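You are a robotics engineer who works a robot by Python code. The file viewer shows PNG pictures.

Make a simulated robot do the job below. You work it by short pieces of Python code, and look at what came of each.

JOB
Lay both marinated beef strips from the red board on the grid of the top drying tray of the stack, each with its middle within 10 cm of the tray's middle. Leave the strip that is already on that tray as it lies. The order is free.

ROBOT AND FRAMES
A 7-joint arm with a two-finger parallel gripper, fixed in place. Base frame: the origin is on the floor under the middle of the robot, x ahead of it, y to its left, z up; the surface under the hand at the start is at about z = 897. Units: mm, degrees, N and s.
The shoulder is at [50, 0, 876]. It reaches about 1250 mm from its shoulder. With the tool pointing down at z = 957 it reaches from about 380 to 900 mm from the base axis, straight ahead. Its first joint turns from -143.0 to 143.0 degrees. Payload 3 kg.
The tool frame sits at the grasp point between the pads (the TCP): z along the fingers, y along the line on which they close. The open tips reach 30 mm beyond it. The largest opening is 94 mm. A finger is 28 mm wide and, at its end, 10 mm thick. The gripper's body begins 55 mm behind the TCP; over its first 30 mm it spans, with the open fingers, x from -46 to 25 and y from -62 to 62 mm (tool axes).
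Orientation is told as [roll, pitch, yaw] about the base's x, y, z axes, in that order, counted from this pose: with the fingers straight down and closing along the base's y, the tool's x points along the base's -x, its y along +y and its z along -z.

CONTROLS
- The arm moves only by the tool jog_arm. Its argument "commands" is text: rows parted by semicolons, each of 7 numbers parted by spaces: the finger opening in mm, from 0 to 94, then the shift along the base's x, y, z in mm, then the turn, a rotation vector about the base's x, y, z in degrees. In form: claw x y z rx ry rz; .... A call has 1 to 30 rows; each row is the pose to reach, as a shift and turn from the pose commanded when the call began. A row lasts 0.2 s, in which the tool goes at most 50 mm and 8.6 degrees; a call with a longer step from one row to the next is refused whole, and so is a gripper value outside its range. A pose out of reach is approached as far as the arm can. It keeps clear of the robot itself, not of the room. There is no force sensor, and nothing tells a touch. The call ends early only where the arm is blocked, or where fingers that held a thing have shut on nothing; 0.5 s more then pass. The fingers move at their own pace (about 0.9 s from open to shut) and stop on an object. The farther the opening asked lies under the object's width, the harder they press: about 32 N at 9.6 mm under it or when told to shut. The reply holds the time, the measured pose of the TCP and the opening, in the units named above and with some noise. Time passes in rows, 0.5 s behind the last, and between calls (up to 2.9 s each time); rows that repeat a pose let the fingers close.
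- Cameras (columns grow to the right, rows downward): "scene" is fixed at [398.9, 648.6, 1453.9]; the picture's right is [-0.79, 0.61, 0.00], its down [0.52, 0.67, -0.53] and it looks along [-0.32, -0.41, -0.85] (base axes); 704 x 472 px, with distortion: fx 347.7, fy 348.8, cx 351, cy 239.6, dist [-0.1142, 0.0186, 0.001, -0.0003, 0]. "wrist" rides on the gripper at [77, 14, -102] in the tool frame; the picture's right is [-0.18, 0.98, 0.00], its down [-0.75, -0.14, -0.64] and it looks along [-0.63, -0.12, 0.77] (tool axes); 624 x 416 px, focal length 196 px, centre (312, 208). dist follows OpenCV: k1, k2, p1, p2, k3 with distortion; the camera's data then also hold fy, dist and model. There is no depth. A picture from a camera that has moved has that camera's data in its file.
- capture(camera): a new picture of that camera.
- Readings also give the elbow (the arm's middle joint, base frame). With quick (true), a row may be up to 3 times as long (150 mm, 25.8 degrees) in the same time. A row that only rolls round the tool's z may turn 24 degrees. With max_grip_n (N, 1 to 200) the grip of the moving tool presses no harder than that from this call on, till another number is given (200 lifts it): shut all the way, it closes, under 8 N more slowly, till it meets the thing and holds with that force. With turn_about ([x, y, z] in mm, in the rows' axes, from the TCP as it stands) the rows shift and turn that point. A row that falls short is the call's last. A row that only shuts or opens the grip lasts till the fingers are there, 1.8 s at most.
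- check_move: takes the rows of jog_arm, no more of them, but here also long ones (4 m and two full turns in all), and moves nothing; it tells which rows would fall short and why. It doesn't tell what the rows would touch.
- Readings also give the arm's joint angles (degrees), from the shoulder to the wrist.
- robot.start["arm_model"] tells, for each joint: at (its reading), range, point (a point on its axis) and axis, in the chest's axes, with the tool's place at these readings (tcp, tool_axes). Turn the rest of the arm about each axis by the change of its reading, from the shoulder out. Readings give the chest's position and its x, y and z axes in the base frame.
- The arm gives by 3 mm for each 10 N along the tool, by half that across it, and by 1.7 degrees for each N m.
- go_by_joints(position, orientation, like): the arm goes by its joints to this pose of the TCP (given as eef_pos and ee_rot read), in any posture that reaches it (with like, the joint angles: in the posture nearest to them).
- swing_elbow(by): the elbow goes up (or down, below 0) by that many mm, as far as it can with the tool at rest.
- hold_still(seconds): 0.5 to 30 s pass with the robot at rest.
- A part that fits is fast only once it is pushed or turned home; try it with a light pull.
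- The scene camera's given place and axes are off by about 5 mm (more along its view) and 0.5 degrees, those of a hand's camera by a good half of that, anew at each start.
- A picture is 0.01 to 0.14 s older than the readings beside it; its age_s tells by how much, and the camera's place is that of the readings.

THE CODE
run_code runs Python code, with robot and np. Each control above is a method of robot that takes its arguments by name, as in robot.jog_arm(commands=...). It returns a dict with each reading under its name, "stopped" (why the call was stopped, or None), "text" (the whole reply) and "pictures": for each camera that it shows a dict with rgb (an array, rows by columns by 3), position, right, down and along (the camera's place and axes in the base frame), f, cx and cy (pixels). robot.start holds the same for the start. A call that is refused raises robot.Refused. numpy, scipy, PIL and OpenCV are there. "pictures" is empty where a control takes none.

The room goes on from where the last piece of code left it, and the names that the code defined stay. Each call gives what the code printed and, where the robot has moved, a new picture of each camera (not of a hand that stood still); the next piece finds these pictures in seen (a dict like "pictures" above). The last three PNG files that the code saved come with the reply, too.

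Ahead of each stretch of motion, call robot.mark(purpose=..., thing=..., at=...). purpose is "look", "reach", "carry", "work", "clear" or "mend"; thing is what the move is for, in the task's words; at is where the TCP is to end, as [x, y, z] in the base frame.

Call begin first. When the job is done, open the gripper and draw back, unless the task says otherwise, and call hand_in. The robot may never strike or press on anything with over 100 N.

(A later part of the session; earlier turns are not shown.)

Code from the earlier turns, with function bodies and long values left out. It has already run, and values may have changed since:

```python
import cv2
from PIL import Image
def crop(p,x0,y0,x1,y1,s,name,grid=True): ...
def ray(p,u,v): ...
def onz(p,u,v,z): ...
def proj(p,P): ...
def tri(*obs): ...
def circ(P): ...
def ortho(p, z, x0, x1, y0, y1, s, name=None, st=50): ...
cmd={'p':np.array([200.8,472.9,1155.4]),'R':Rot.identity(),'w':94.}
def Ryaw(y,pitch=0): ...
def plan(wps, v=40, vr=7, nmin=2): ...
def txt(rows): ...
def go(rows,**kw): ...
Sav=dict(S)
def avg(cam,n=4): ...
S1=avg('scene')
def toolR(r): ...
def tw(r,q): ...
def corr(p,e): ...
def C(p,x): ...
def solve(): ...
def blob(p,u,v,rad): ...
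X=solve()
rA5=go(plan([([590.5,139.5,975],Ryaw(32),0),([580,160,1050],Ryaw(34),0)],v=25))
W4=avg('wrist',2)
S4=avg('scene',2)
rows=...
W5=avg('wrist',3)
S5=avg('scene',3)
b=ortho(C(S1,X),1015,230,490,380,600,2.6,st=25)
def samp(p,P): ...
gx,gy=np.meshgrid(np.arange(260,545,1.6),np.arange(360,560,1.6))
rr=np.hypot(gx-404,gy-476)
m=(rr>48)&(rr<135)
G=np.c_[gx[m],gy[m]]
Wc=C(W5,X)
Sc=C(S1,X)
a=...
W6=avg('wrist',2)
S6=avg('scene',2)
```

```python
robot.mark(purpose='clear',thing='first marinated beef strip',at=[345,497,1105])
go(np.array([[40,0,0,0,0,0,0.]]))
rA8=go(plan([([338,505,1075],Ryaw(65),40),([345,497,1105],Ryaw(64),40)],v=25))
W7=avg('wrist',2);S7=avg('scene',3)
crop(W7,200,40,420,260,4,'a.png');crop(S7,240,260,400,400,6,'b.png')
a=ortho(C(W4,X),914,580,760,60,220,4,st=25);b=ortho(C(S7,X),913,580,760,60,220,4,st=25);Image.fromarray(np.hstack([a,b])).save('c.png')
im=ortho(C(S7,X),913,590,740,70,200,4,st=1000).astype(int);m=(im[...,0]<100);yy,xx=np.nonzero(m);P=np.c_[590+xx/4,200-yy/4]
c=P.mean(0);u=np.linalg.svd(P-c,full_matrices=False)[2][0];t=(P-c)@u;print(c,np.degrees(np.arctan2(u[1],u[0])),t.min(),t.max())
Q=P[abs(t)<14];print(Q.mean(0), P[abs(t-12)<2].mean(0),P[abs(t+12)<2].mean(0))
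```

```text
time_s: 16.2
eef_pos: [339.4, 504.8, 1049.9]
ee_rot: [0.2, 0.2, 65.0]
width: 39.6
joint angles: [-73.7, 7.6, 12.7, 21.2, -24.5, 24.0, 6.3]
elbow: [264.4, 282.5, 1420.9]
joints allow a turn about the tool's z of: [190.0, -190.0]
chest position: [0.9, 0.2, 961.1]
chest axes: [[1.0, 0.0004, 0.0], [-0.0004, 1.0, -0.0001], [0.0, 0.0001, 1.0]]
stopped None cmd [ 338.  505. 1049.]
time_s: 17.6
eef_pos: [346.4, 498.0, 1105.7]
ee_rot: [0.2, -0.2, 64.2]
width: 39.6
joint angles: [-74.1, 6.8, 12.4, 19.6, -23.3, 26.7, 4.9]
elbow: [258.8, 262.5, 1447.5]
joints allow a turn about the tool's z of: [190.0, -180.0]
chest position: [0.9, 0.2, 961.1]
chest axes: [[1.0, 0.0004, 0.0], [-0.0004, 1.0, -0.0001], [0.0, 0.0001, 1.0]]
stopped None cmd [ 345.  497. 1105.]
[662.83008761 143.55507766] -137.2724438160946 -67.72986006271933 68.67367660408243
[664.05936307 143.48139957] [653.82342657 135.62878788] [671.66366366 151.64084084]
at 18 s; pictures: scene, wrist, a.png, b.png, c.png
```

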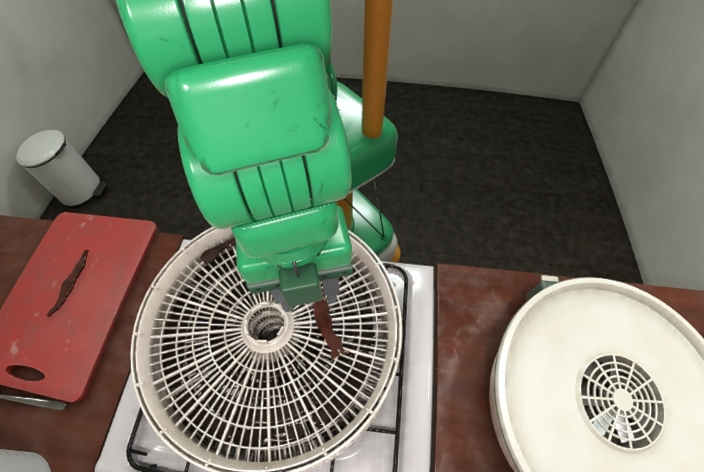

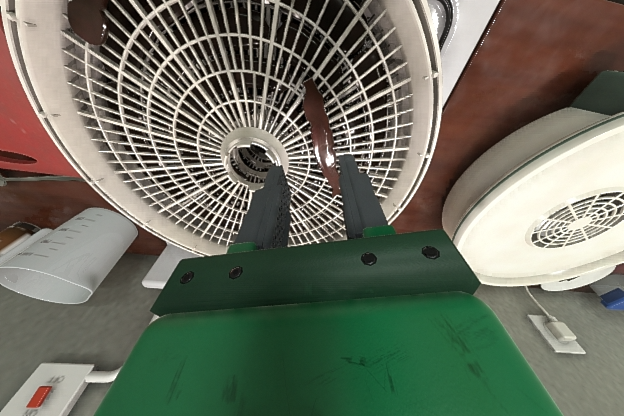

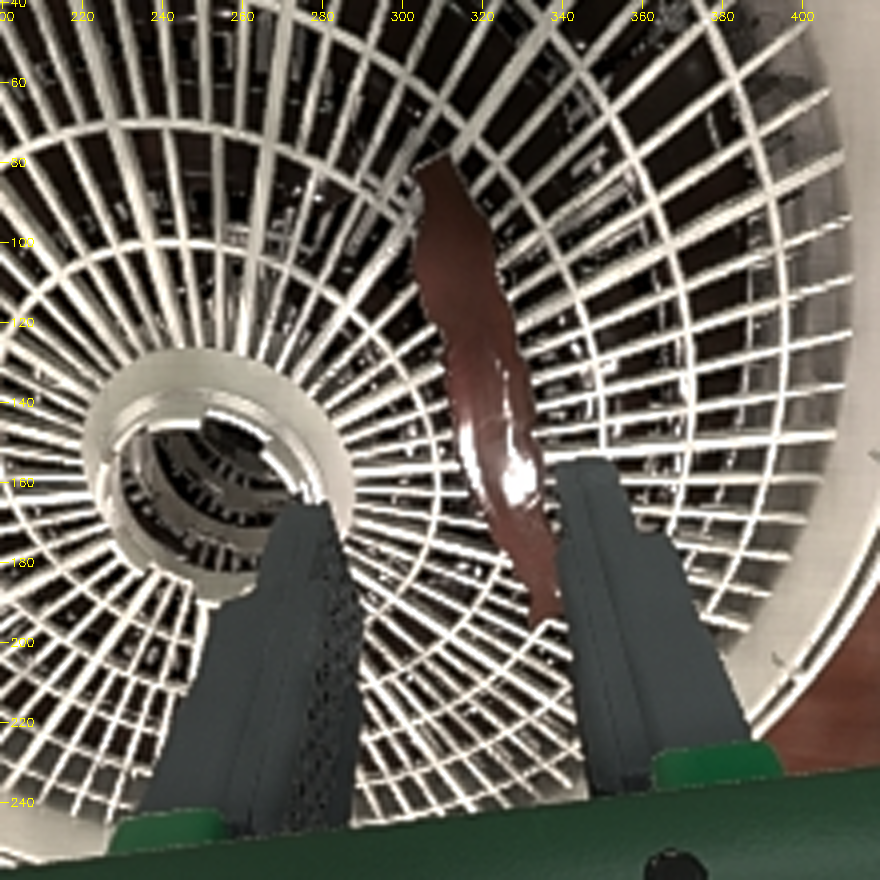

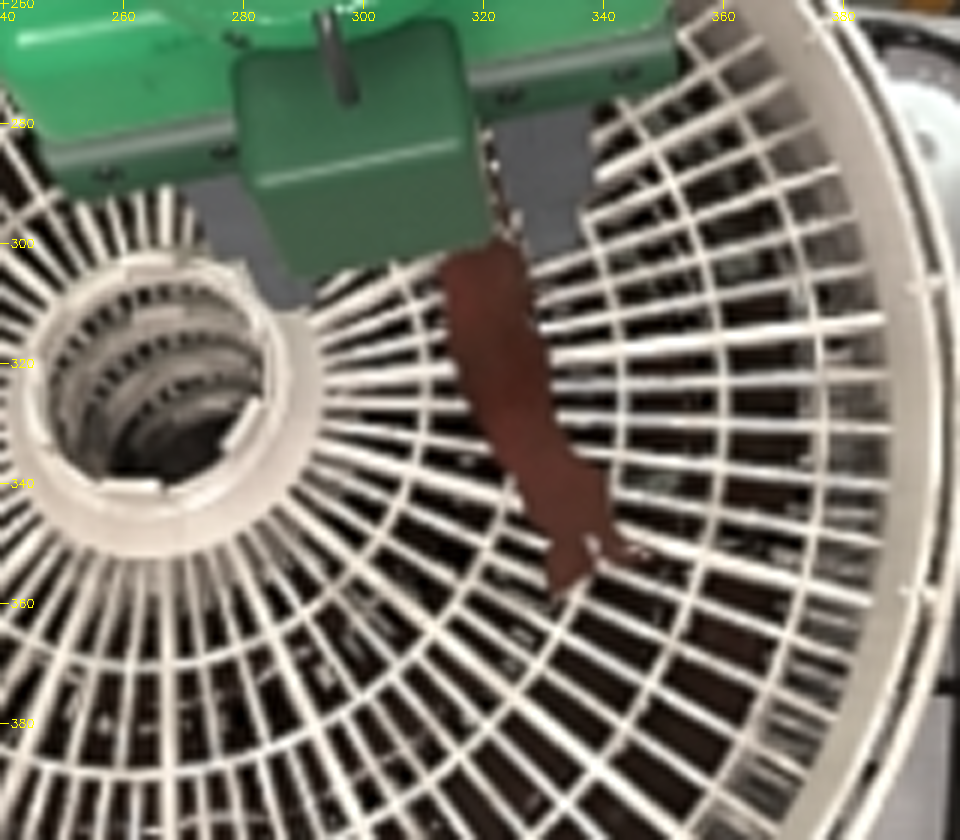

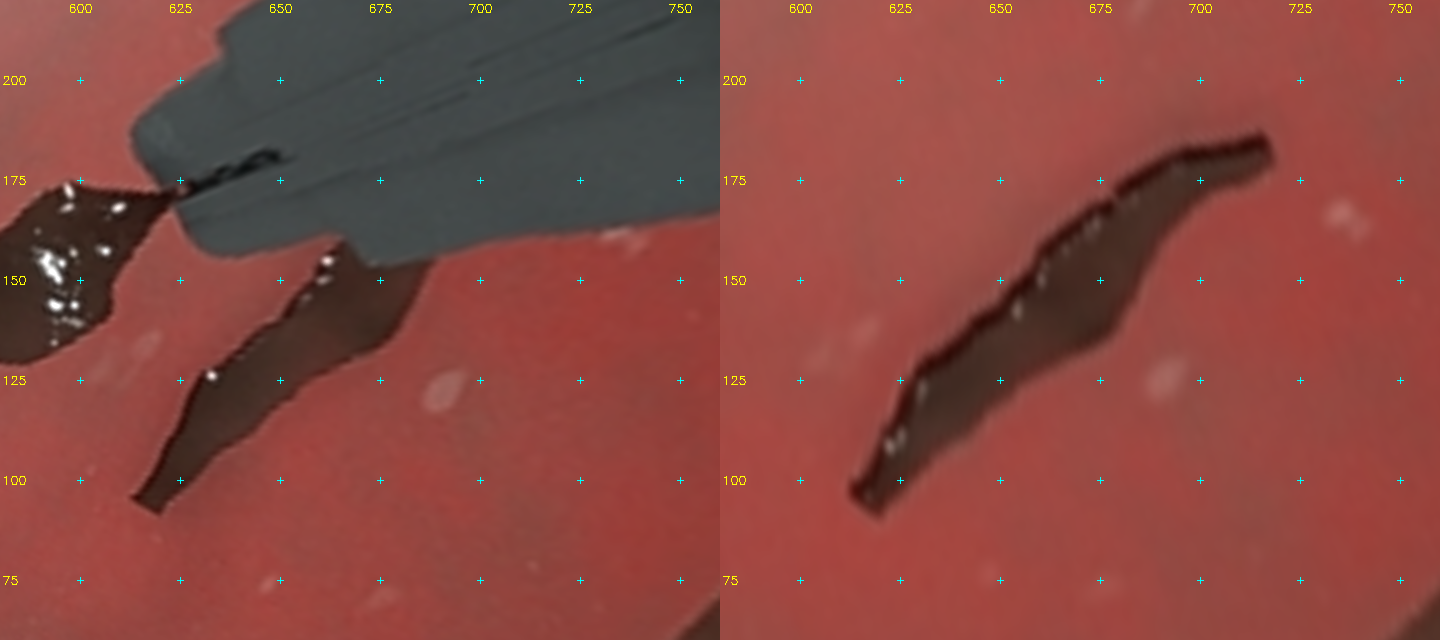

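```python
robot.mark(purpose='reach',thing='second marinated beef strip',at=[663,142.5,938.5])
rows=plan([([465,380,1116],Ryaw(57),46),([600,220,1078],Ryaw(46),46),([660,146,992],Ryaw(42),46),([663,142.5,946],Ryaw(42),46)],v=37)
rows=np.vstack([rows,rows[-1]+[0,0,0,-5,0,0,0],rows[-1]+[0,0,0,-7.5,0,0,0]])
c=robot.check_move(commands=txt(rows));print(c['text'],np.linalg.norm(np.diff(rows[:,1:4],axis=0),axis=1).round())
rB1=go(rows)
W8=avg('wrist',2);S8=avg('scene',2)
crop(W8,220,50,400,260,5,'a.png');crop(S8,10,210,130,335,7,'b.png')
```

```text
every row is in reach [25. 35. 35. 35. 35. 36. 36. 36. 36. 34. 32. 36. 39. 36. 31. 22.  9.  5.  2.]
time_s: 22.2
eef_pos: [665.4, 143.9, 940.1]
ee_rot: [0.1, -0.1, 41.9]
width: 45.8
joint angles: [-41.6, 10.1, 26.4, 18.8, -47.4, 23.1, -12.8]
elbow: [459.9, 29.1, 1322.5]
joints allow a turn about the tool's z of: [190.0, -160.0]
chest position: [1.0, 0.1, 961.1]
chest axes: [[1.0, 0.0004, -0.0001], [-0.0004, 1.0, 0.0], [0.0001, 0.0, 1.0]]
stopped None cmd [663.  142.5 938.5]
at 22 s; pictures: scene, wrist, a.png, b.png
```

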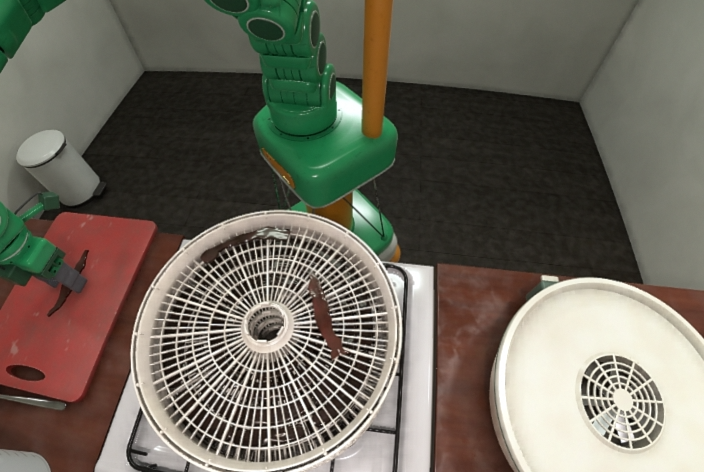

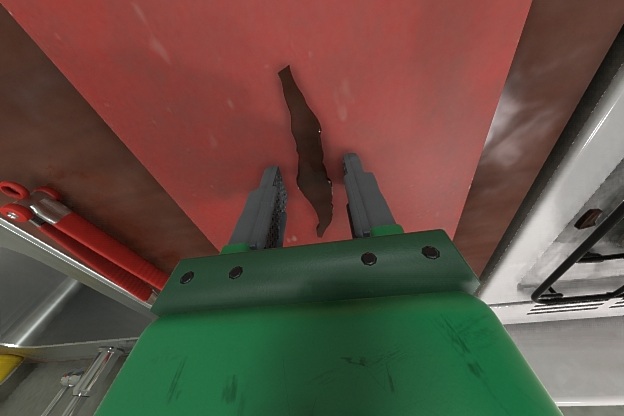

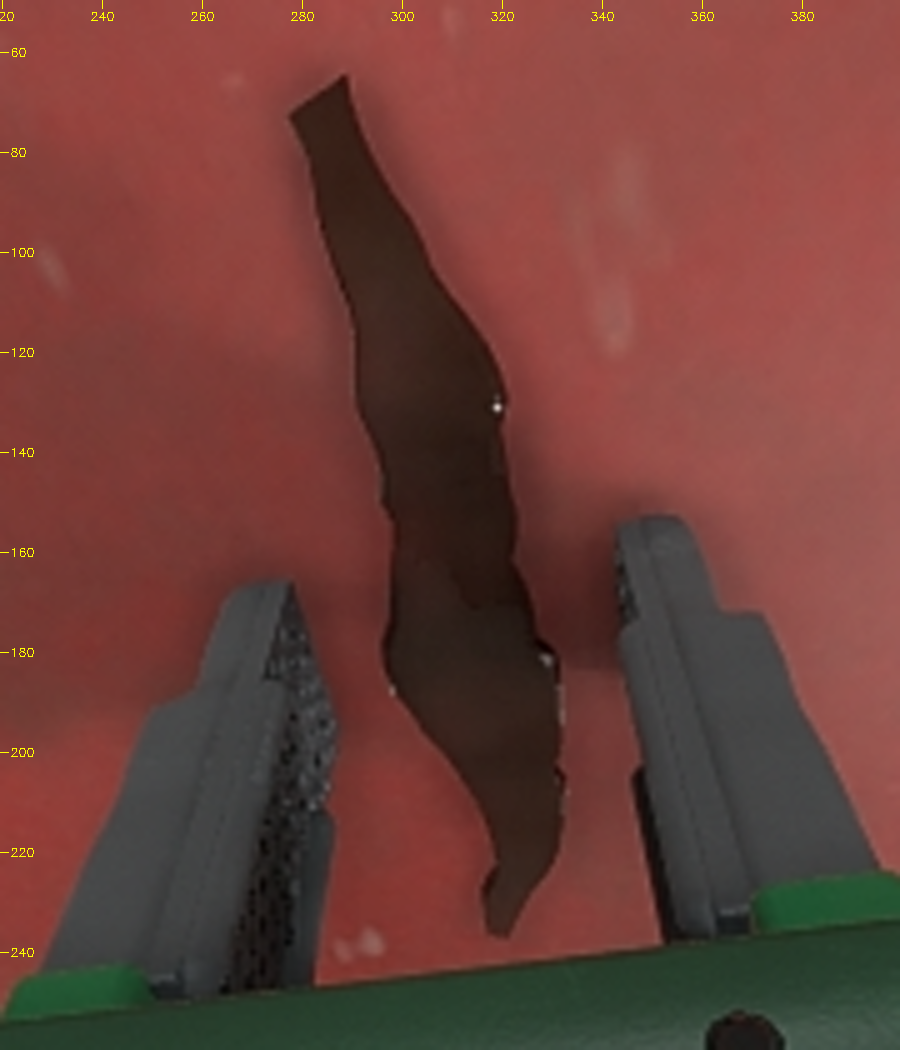

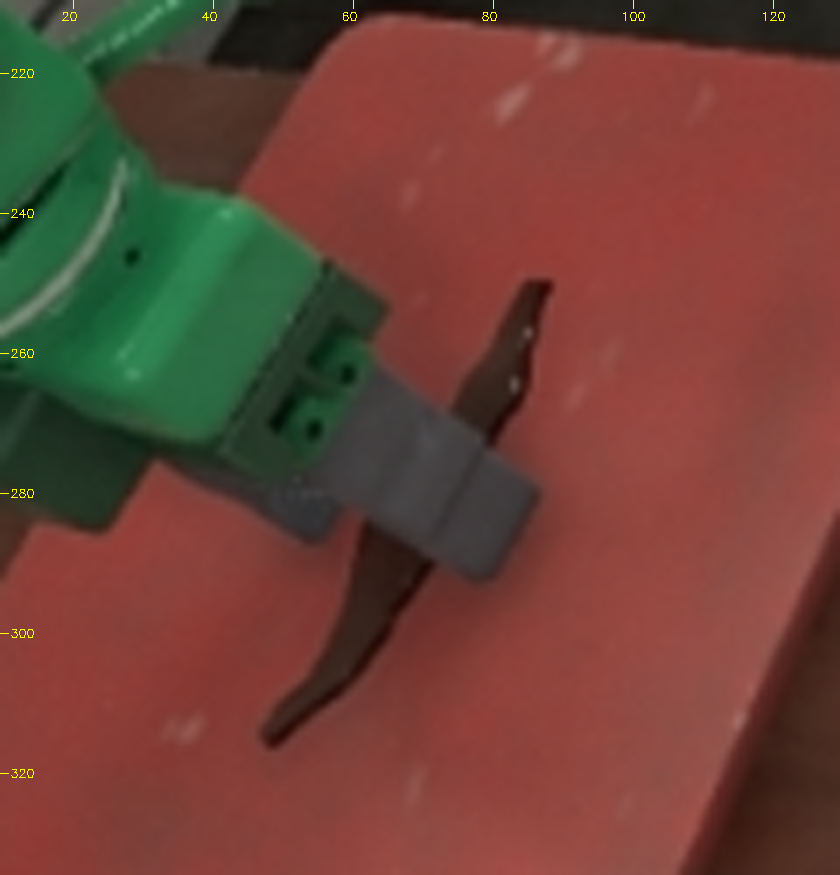

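```python
rB2=go(np.array([[0,0,0,0,0,0,0.]]),max_grip_n=14)
W9=avg('wrist',1)
robot.mark(purpose='carry',thing='second marinated beef strip',at=[473,457,1049])
rB3=go(plan([([663,142.5,975],Ryaw(42),0),([648,166,1055],Ryaw(44),0)],v=25))
W10=avg('wrist',2);S10=avg('scene',2)
crop(W9,220,50,400,260,4,'a.png');crop(W10,220,50,400,260,4,'b.png');crop(S10,0,200,130,335,6,'c.png')
```

```text
time_s: 24.8
eef_pos: [665.4, 144.0, 940.1]
ee_rot: [0.0, -0.1, 41.9]
width: 0.8
joint angles: [-41.7, 10.1, 26.4, 18.8, -47.3, 23.1, -13.0]
elbow: [459.9, 29.1, 1322.5]
joints allow a turn about the tool's z of: [190.0, -160.0]
chest position: [0.9, 0.1, 961.1]
chest axes: [[1.0, 0.0004, 0.0], [-0.0004, 1.0, 0.0], [0.0, 0.0, 1.0]]
stopped None cmd [663.  142.5 938.5]
time_s: 26.6
eef_pos: [650.0, 165.9, 1056.5]
ee_rot: [-0.1, -0.2, 43.7]
width: 0.8
joint angles: [-47.2, 7.6, 24.5, 16.4, -44.4, 27.9, -14.7]
elbow: [423.0, 41.3, 1382.6]
joints allow a turn about the tool's z of: [190.0, -150.0]
chest position: [1.0, 0.1, 961.1]
chest axes: [[1.0, 0.0004, -0.0001], [-0.0004, 1.0, 0.0], [0.0001, 0.0, 1.0]]
stopped None cmd [ 648.  166. 1055.]
at 27 s; pictures: scene, wrist, a.png, b.png, c.png
```

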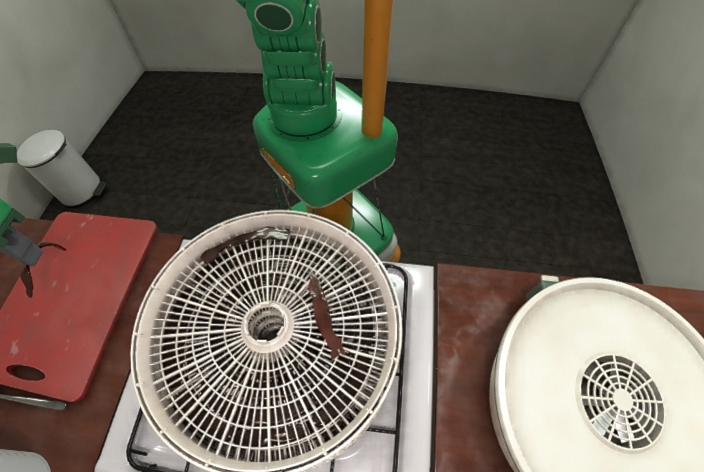

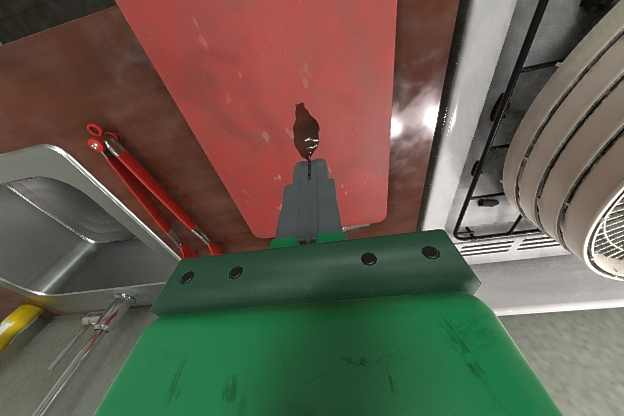

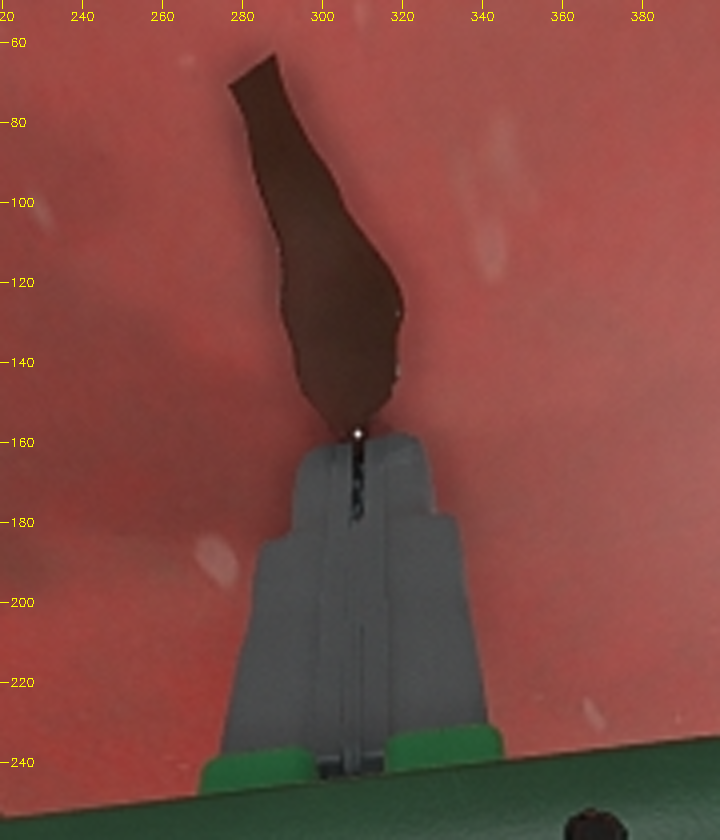

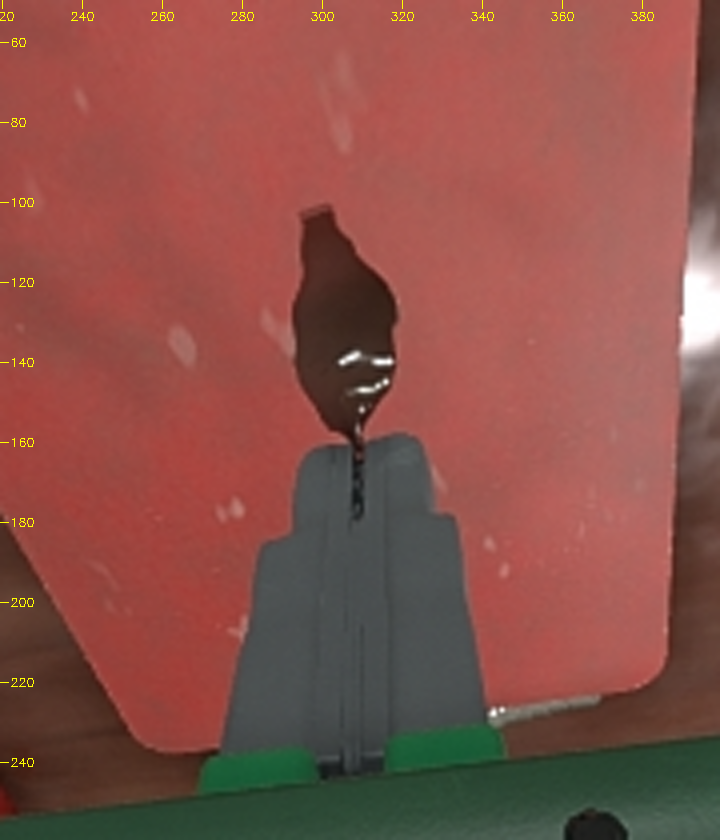

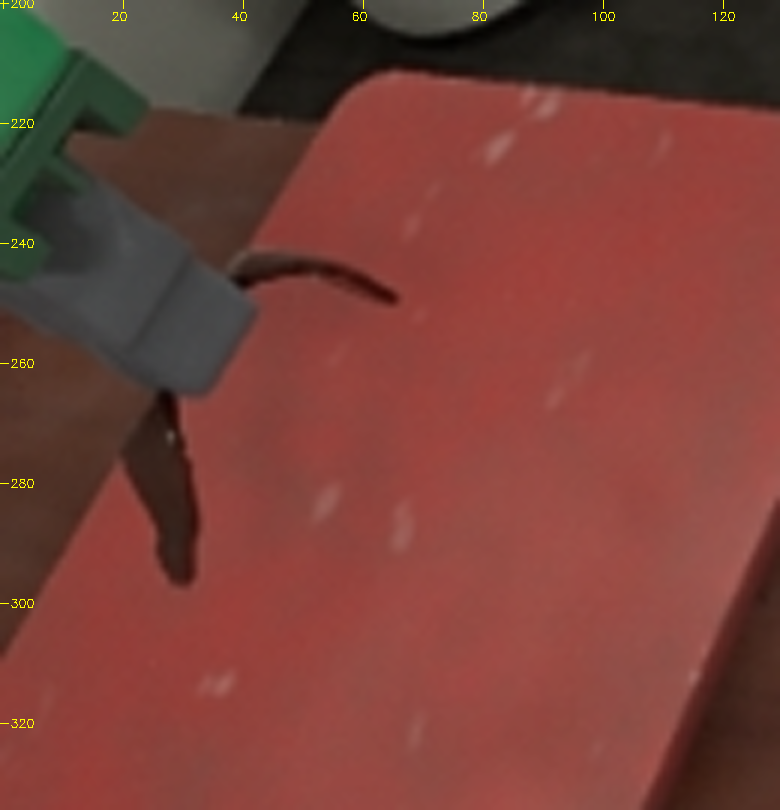

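```python
Sc=C(S10,X);Wc=C(W10,X)
def totool(r,P): return ((np.array(P)-r['eef_pos'])@toolR(r)).round(1)
P,e=tri((Sc,65.5,249.3),(Wc,298.5,102));print(P,e,totool(rB3,P))
def onplane(p,u,v,r,y):
    o,d=ray(p,u,v);R=toolR(r);n=R[:,1];t=(y-(o-r['eef_pos'])@n)/(d@n);return totool(r,o+t*d)
for uv in[(38,245),(45,243),(53,243.5),(60,246.3),(65.5,249.3),(27,265),(25,275),(28,286),(29,292),(30,297)]: print(uv,onplane(Sc,*uv,rB3,0),onplane(Sc,*uv,rB3,-7))
print('first')
for uv in[(88,218),(95,217.5),(101.5,218),(64,250),(66,260),(68,265)]: print(uv,onplane(C(S4,X),*uv,rA5,0))
ortho(Sc,1018,230,580,300,650,2.6,'a.png',st=25);
```

```text
[622.6 133.6 977.3] [0.3, 0.3] [42.4 -4.3 79.1]
(38, 245) [20.2 -0.  25.7] [22.5 -7.  31.4]
(45, 243) [29.2 -0.  34.5] [31.6 -7.  40.3]
(53, 243.5) [36.2 -0.  47.9] [38.8 -7.  53.9]
(60, 246.3) [39.5 -0.  62.6] [42.1 -7.  68.7]
(65.5, 249.3) [41.1 -0.  75.4] [43.7 -7.  81.7]
(27, 265) [-14.1  -0.   28.2] [-12.2  -7.   33.9]
(25, 275) [-28.1  -0.   34.4] [-26.4  -7.   40.2]
(28, 286) [-39.9  -0.   49.3] [-38.3  -7.   55.2]
(29, 292) [-46.9  -0.   56.4] [-45.4  -7.   62.5]
(30, 297) [-52.7  -0.   62.7] [-51.3  -7.   68.9]
first
(88, 218) [32.8  0.  32.2]
(95, 217.5) [41.4  0.  42.6]
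(101.5, 218) [48.5  0.  54. ]
(64, 250) [-29.6   0.   34.1]
(66, 260) [-40.    0.   49.1]
(68, 265) [-44.4   0.   58.3]
at 27 s; pictures: a.png
```

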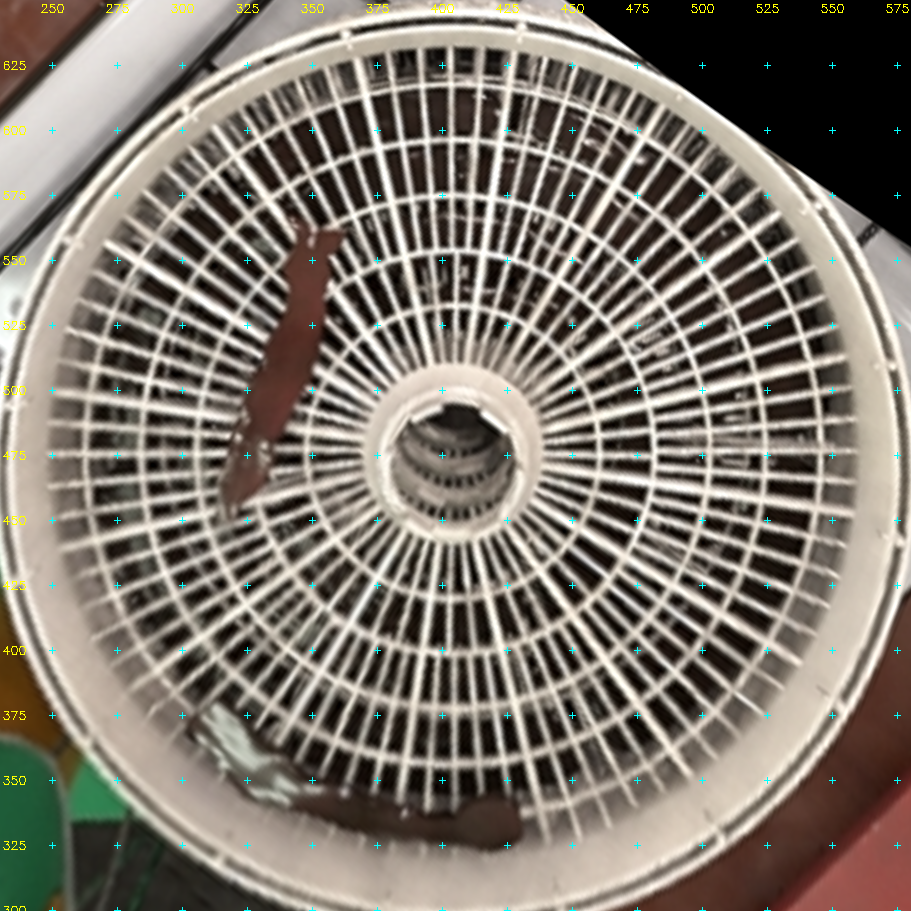

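```python
rows=plan([([608,222,1130],Ryaw(51),0),([515,345,1152],Ryaw(66),0),([472,415,1128],Ryaw(74),0),([467,436,1101],Ryaw(75),0)],v=32)
e=rows[-1].copy()
for p in [(468,441,1095),(469.5,447,1090),(470.7,452,1084),(471.4,455,1078),(471.6,456,1074)]:
    q=e.copy();q[1:4]=np.array(p)-cmd['p'];rows=np.vstack([rows,q])
print(robot.check_move(commands=txt(rows))['text'],len(rows))
rB4=go(rows)
W11=avg('wrist',2);S11=avg('scene',2)
crop(W11,200,30,420,250,4,'a.png');crop(S11,120,230,300,410,5,'b.png')
```

```text
every row is in reach 19
time_s: 31.2
eef_pos: [472.0, 458.4, 1074.0]
ee_rot: [-0.1, 0.1, 75.1]
width: 0.8
joint angles: [-67.4, 8.8, 15.8, 17.5, -28.5, 27.0, -18.2]
elbow: [336.2, 247.6, 1415.4]
joints allow a turn about the tool's z of: [200.0, -150.0]
chest position: [0.9, 0.2, 961.1]
chest axes: [[1.0, 0.0004, -0.0001], [-0.0004, 1.0, -0.0001], [0.0001, 0.0001, 1.0]]
stopped None cmd [ 471.6  456.  1074. ]
at 31 s; pictures: scene, wrist, a.png, b.png
```

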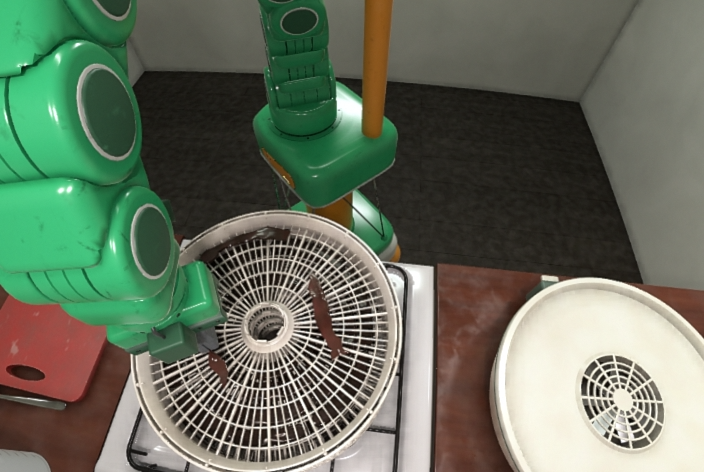

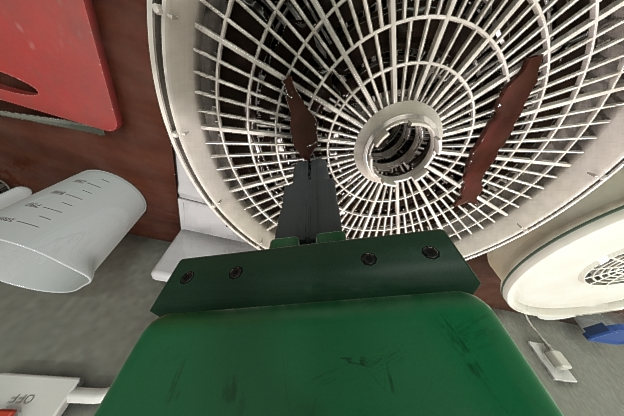

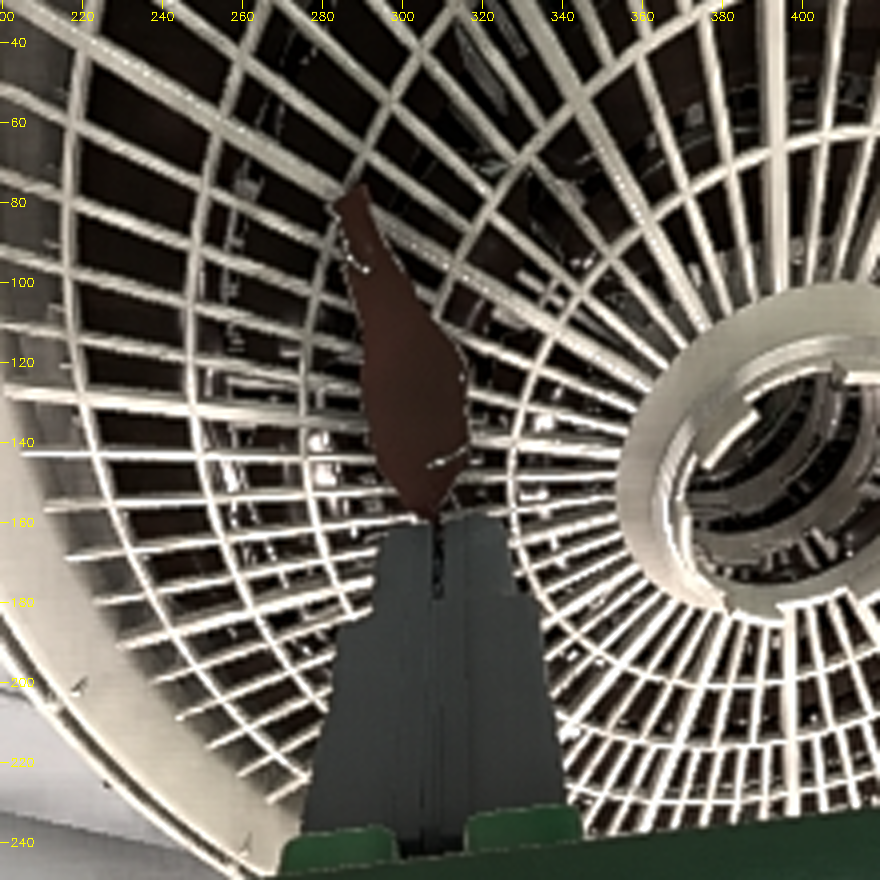

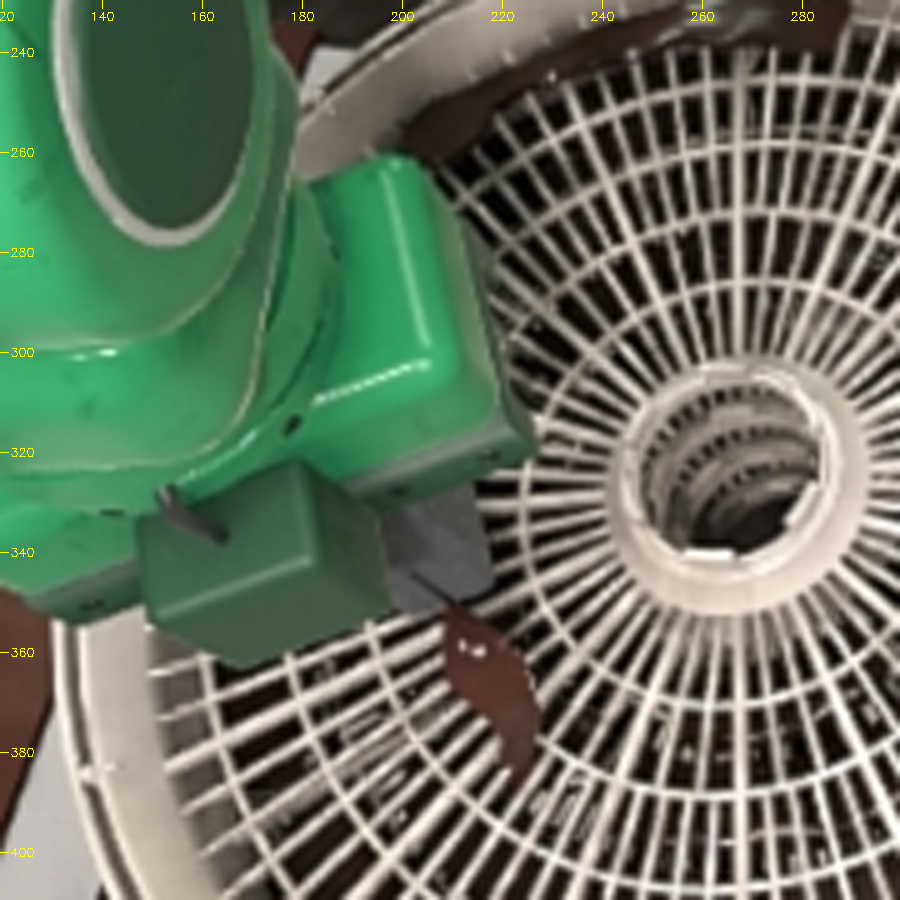

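```python
rB5=go(plan([([471.8,455,1049],Ryaw(75),0)],v=10))
W12=avg('wrist',2);S12=avg('scene',2)
crop(W12,200,30,420,250,4,'a.png');crop(S12,120,240,300,420,5,'b.png')
```

```text
time_s: 32.4
eef_pos: [472.3, 456.5, 1051.3]
ee_rot: [0.0, 0.1, 75.1]
width: 0.8
joint angles: [-68.1, 8.9, 17.2, 18.1, -31.2, 26.0, -17.0]
elbow: [343.2, 245.7, 1399.1]
joints allow a turn about the tool's z of: [210.0, -150.0]
chest position: [0.9, 0.2, 961.1]
chest axes: [[1.0, 0.0004, -0.0001], [-0.0004, 1.0, -0.0001], [0.0001, 0.0001, 1.0]]
stopped None cmd [ 471.8  455.  1049. ]
at 32 s; pictures: scene, wrist, a.png, b.png
```

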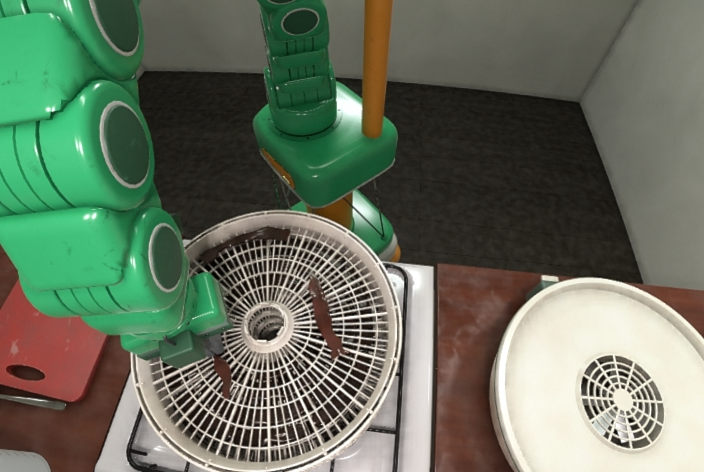

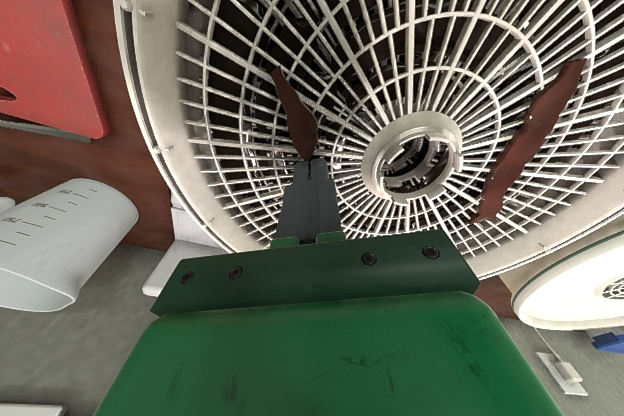

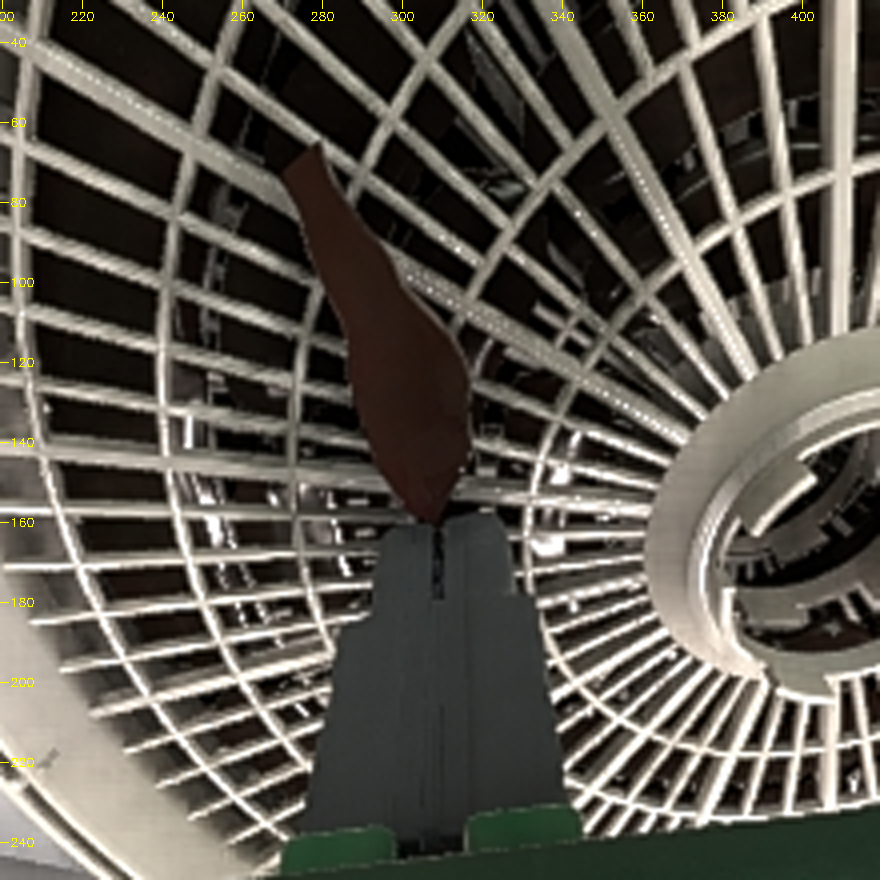

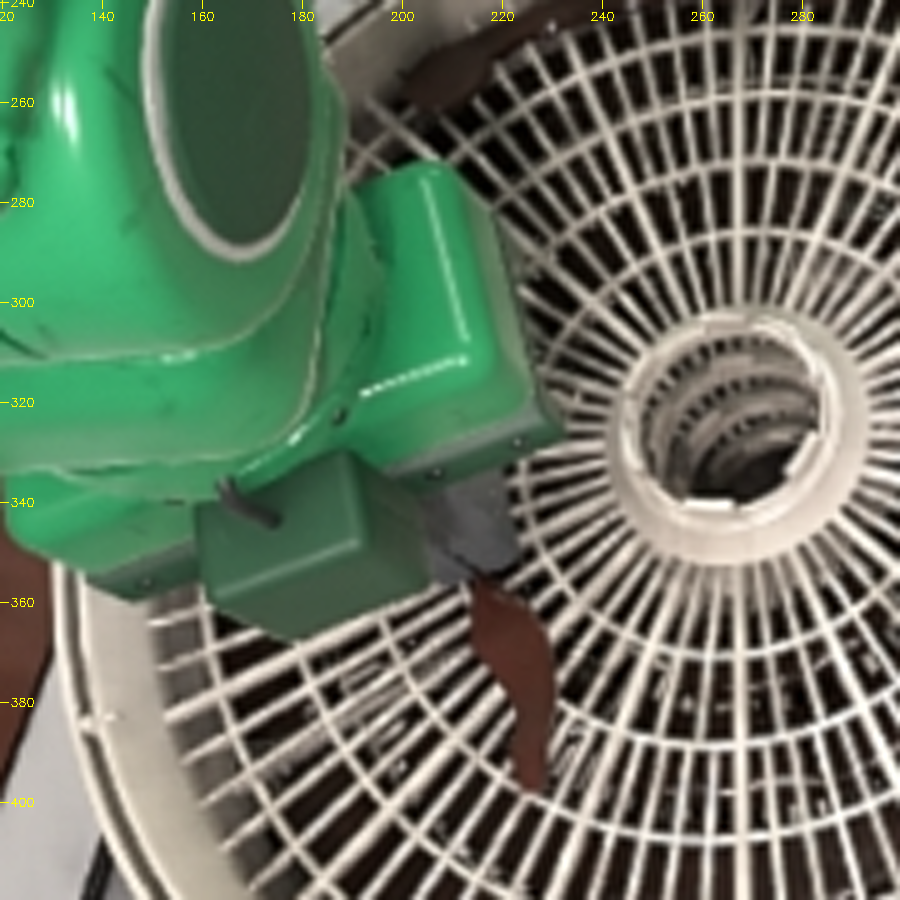

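```python
robot.mark(purpose='clear',thing='second marinated beef strip',at=[485,375,1180])
go(np.array([[40,0,0,0,0,0,0.]]))
rB6=go(plan([([471.8,455,1090],Ryaw(75),40),([485,375,1180],Ryaw(70),80)],v=28))
W13=avg('wrist',2);S13=avg('scene',3)
im=ortho(C(S13,X),1019,230,580,300,650,2.6,st=25)
cv2.circle(im,(int((404-230)*2.6),int((650-476)*2.6)),260,(0,255,0),1);Image.fromarray(im).save('a.png')
Image.fromarray(np.clip(np.abs(S13['rgb'].astype(int)-Sav['rgb'])*3,0,255).astype(np.uint8)).save('b.png')
```

```text
time_s: 33.2
eef_pos: [472.8, 456.4, 1049.4]
ee_rot: [0.0, 0.1, 75.1]
width: 40.8
joint angles: [-68.1, 8.9, 17.2, 18.2, -31.2, 26.0, -16.9]
elbow: [337.9, 247.9, 1401.0]
joints allow a turn about the tool's z of: [210.0, -150.0]
chest position: [0.9, 0.2, 961.1]
chest axes: [[1.0, 0.0004, -0.0001], [-0.0004, 1.0, -0.0001], [0.0001, 0.0001, 1.0]]
stopped None cmd [ 471.8  455.  1049. ]
time_s: 35.4
eef_pos: [485.4, 375.9, 1180.5]
ee_rot: [-0.2, -0.1, 70.2]
width: 80.0
joint angles: [-64.7, 5.8, 15.8, 16.0, -30.3, 31.6, -18.8]
elbow: [321.2, 168.2, 1469.2]
joints allow a turn about the tool's z of: [210.0, -160.0]
chest position: [1.0, 0.2, 961.1]
chest axes: [[1.0, 0.0004, -0.0001], [-0.0004, 1.0, -0.0001], [0.0001, 0.0001, 1.0]]
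stopped None cmd [ 485.  375. 1180.]
at 35 s; pictures: scene, wrist, a.png, b.png
```

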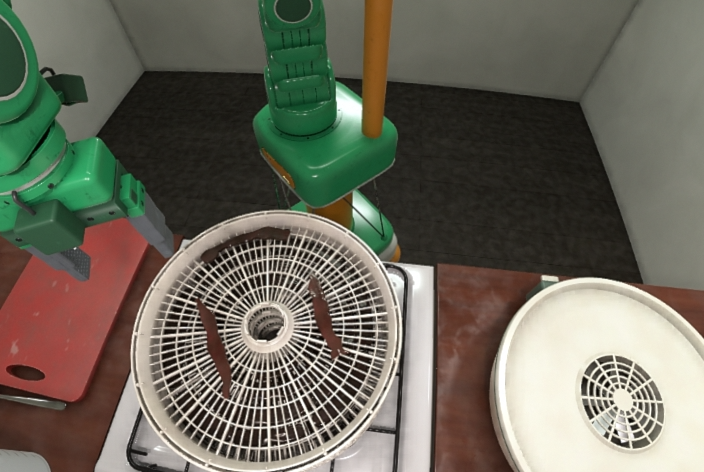

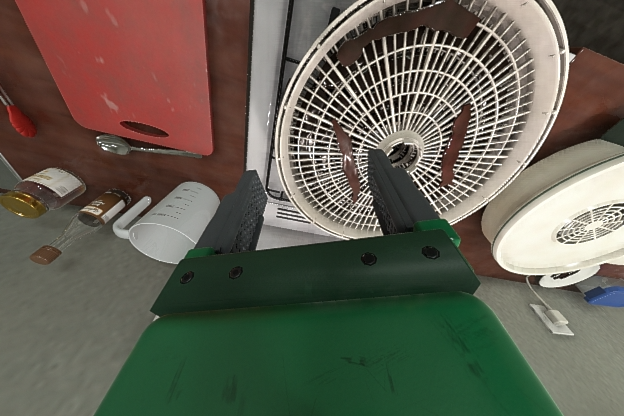

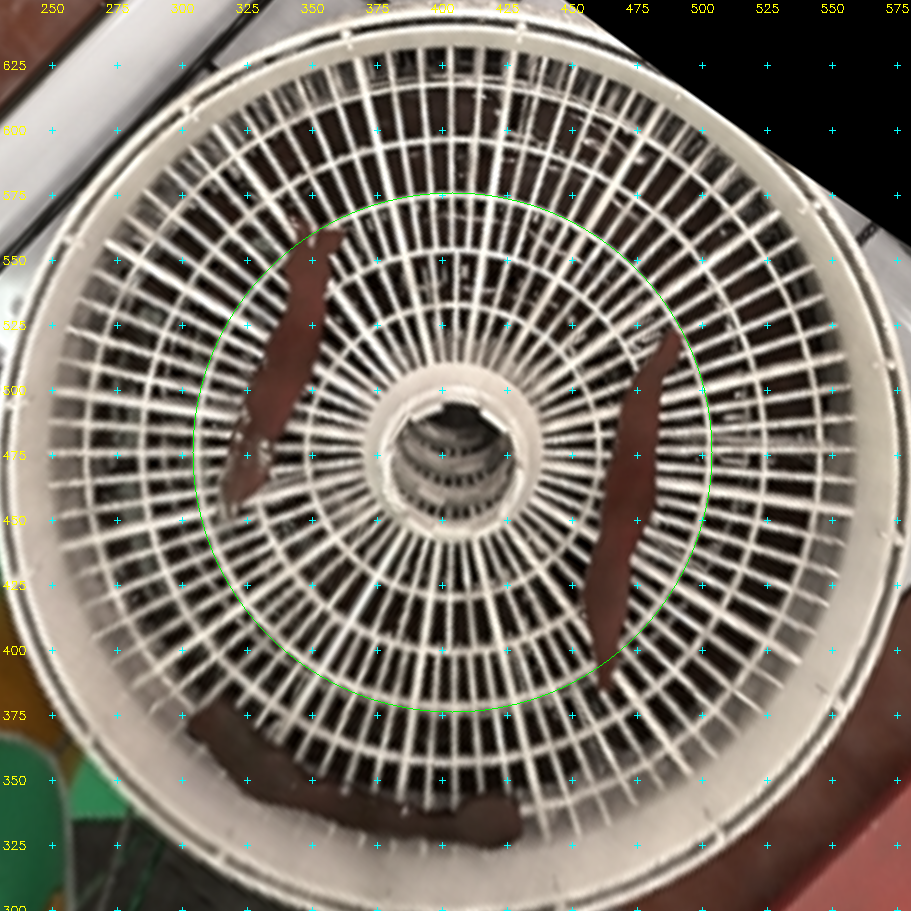

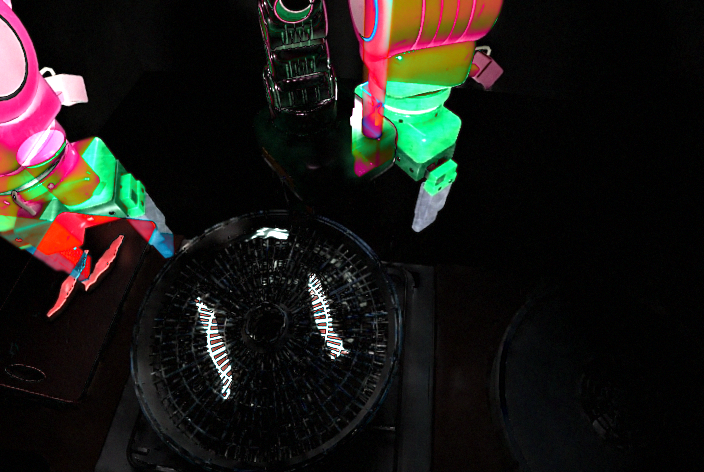

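Request:
hand_in()

```text
Handed in.
```

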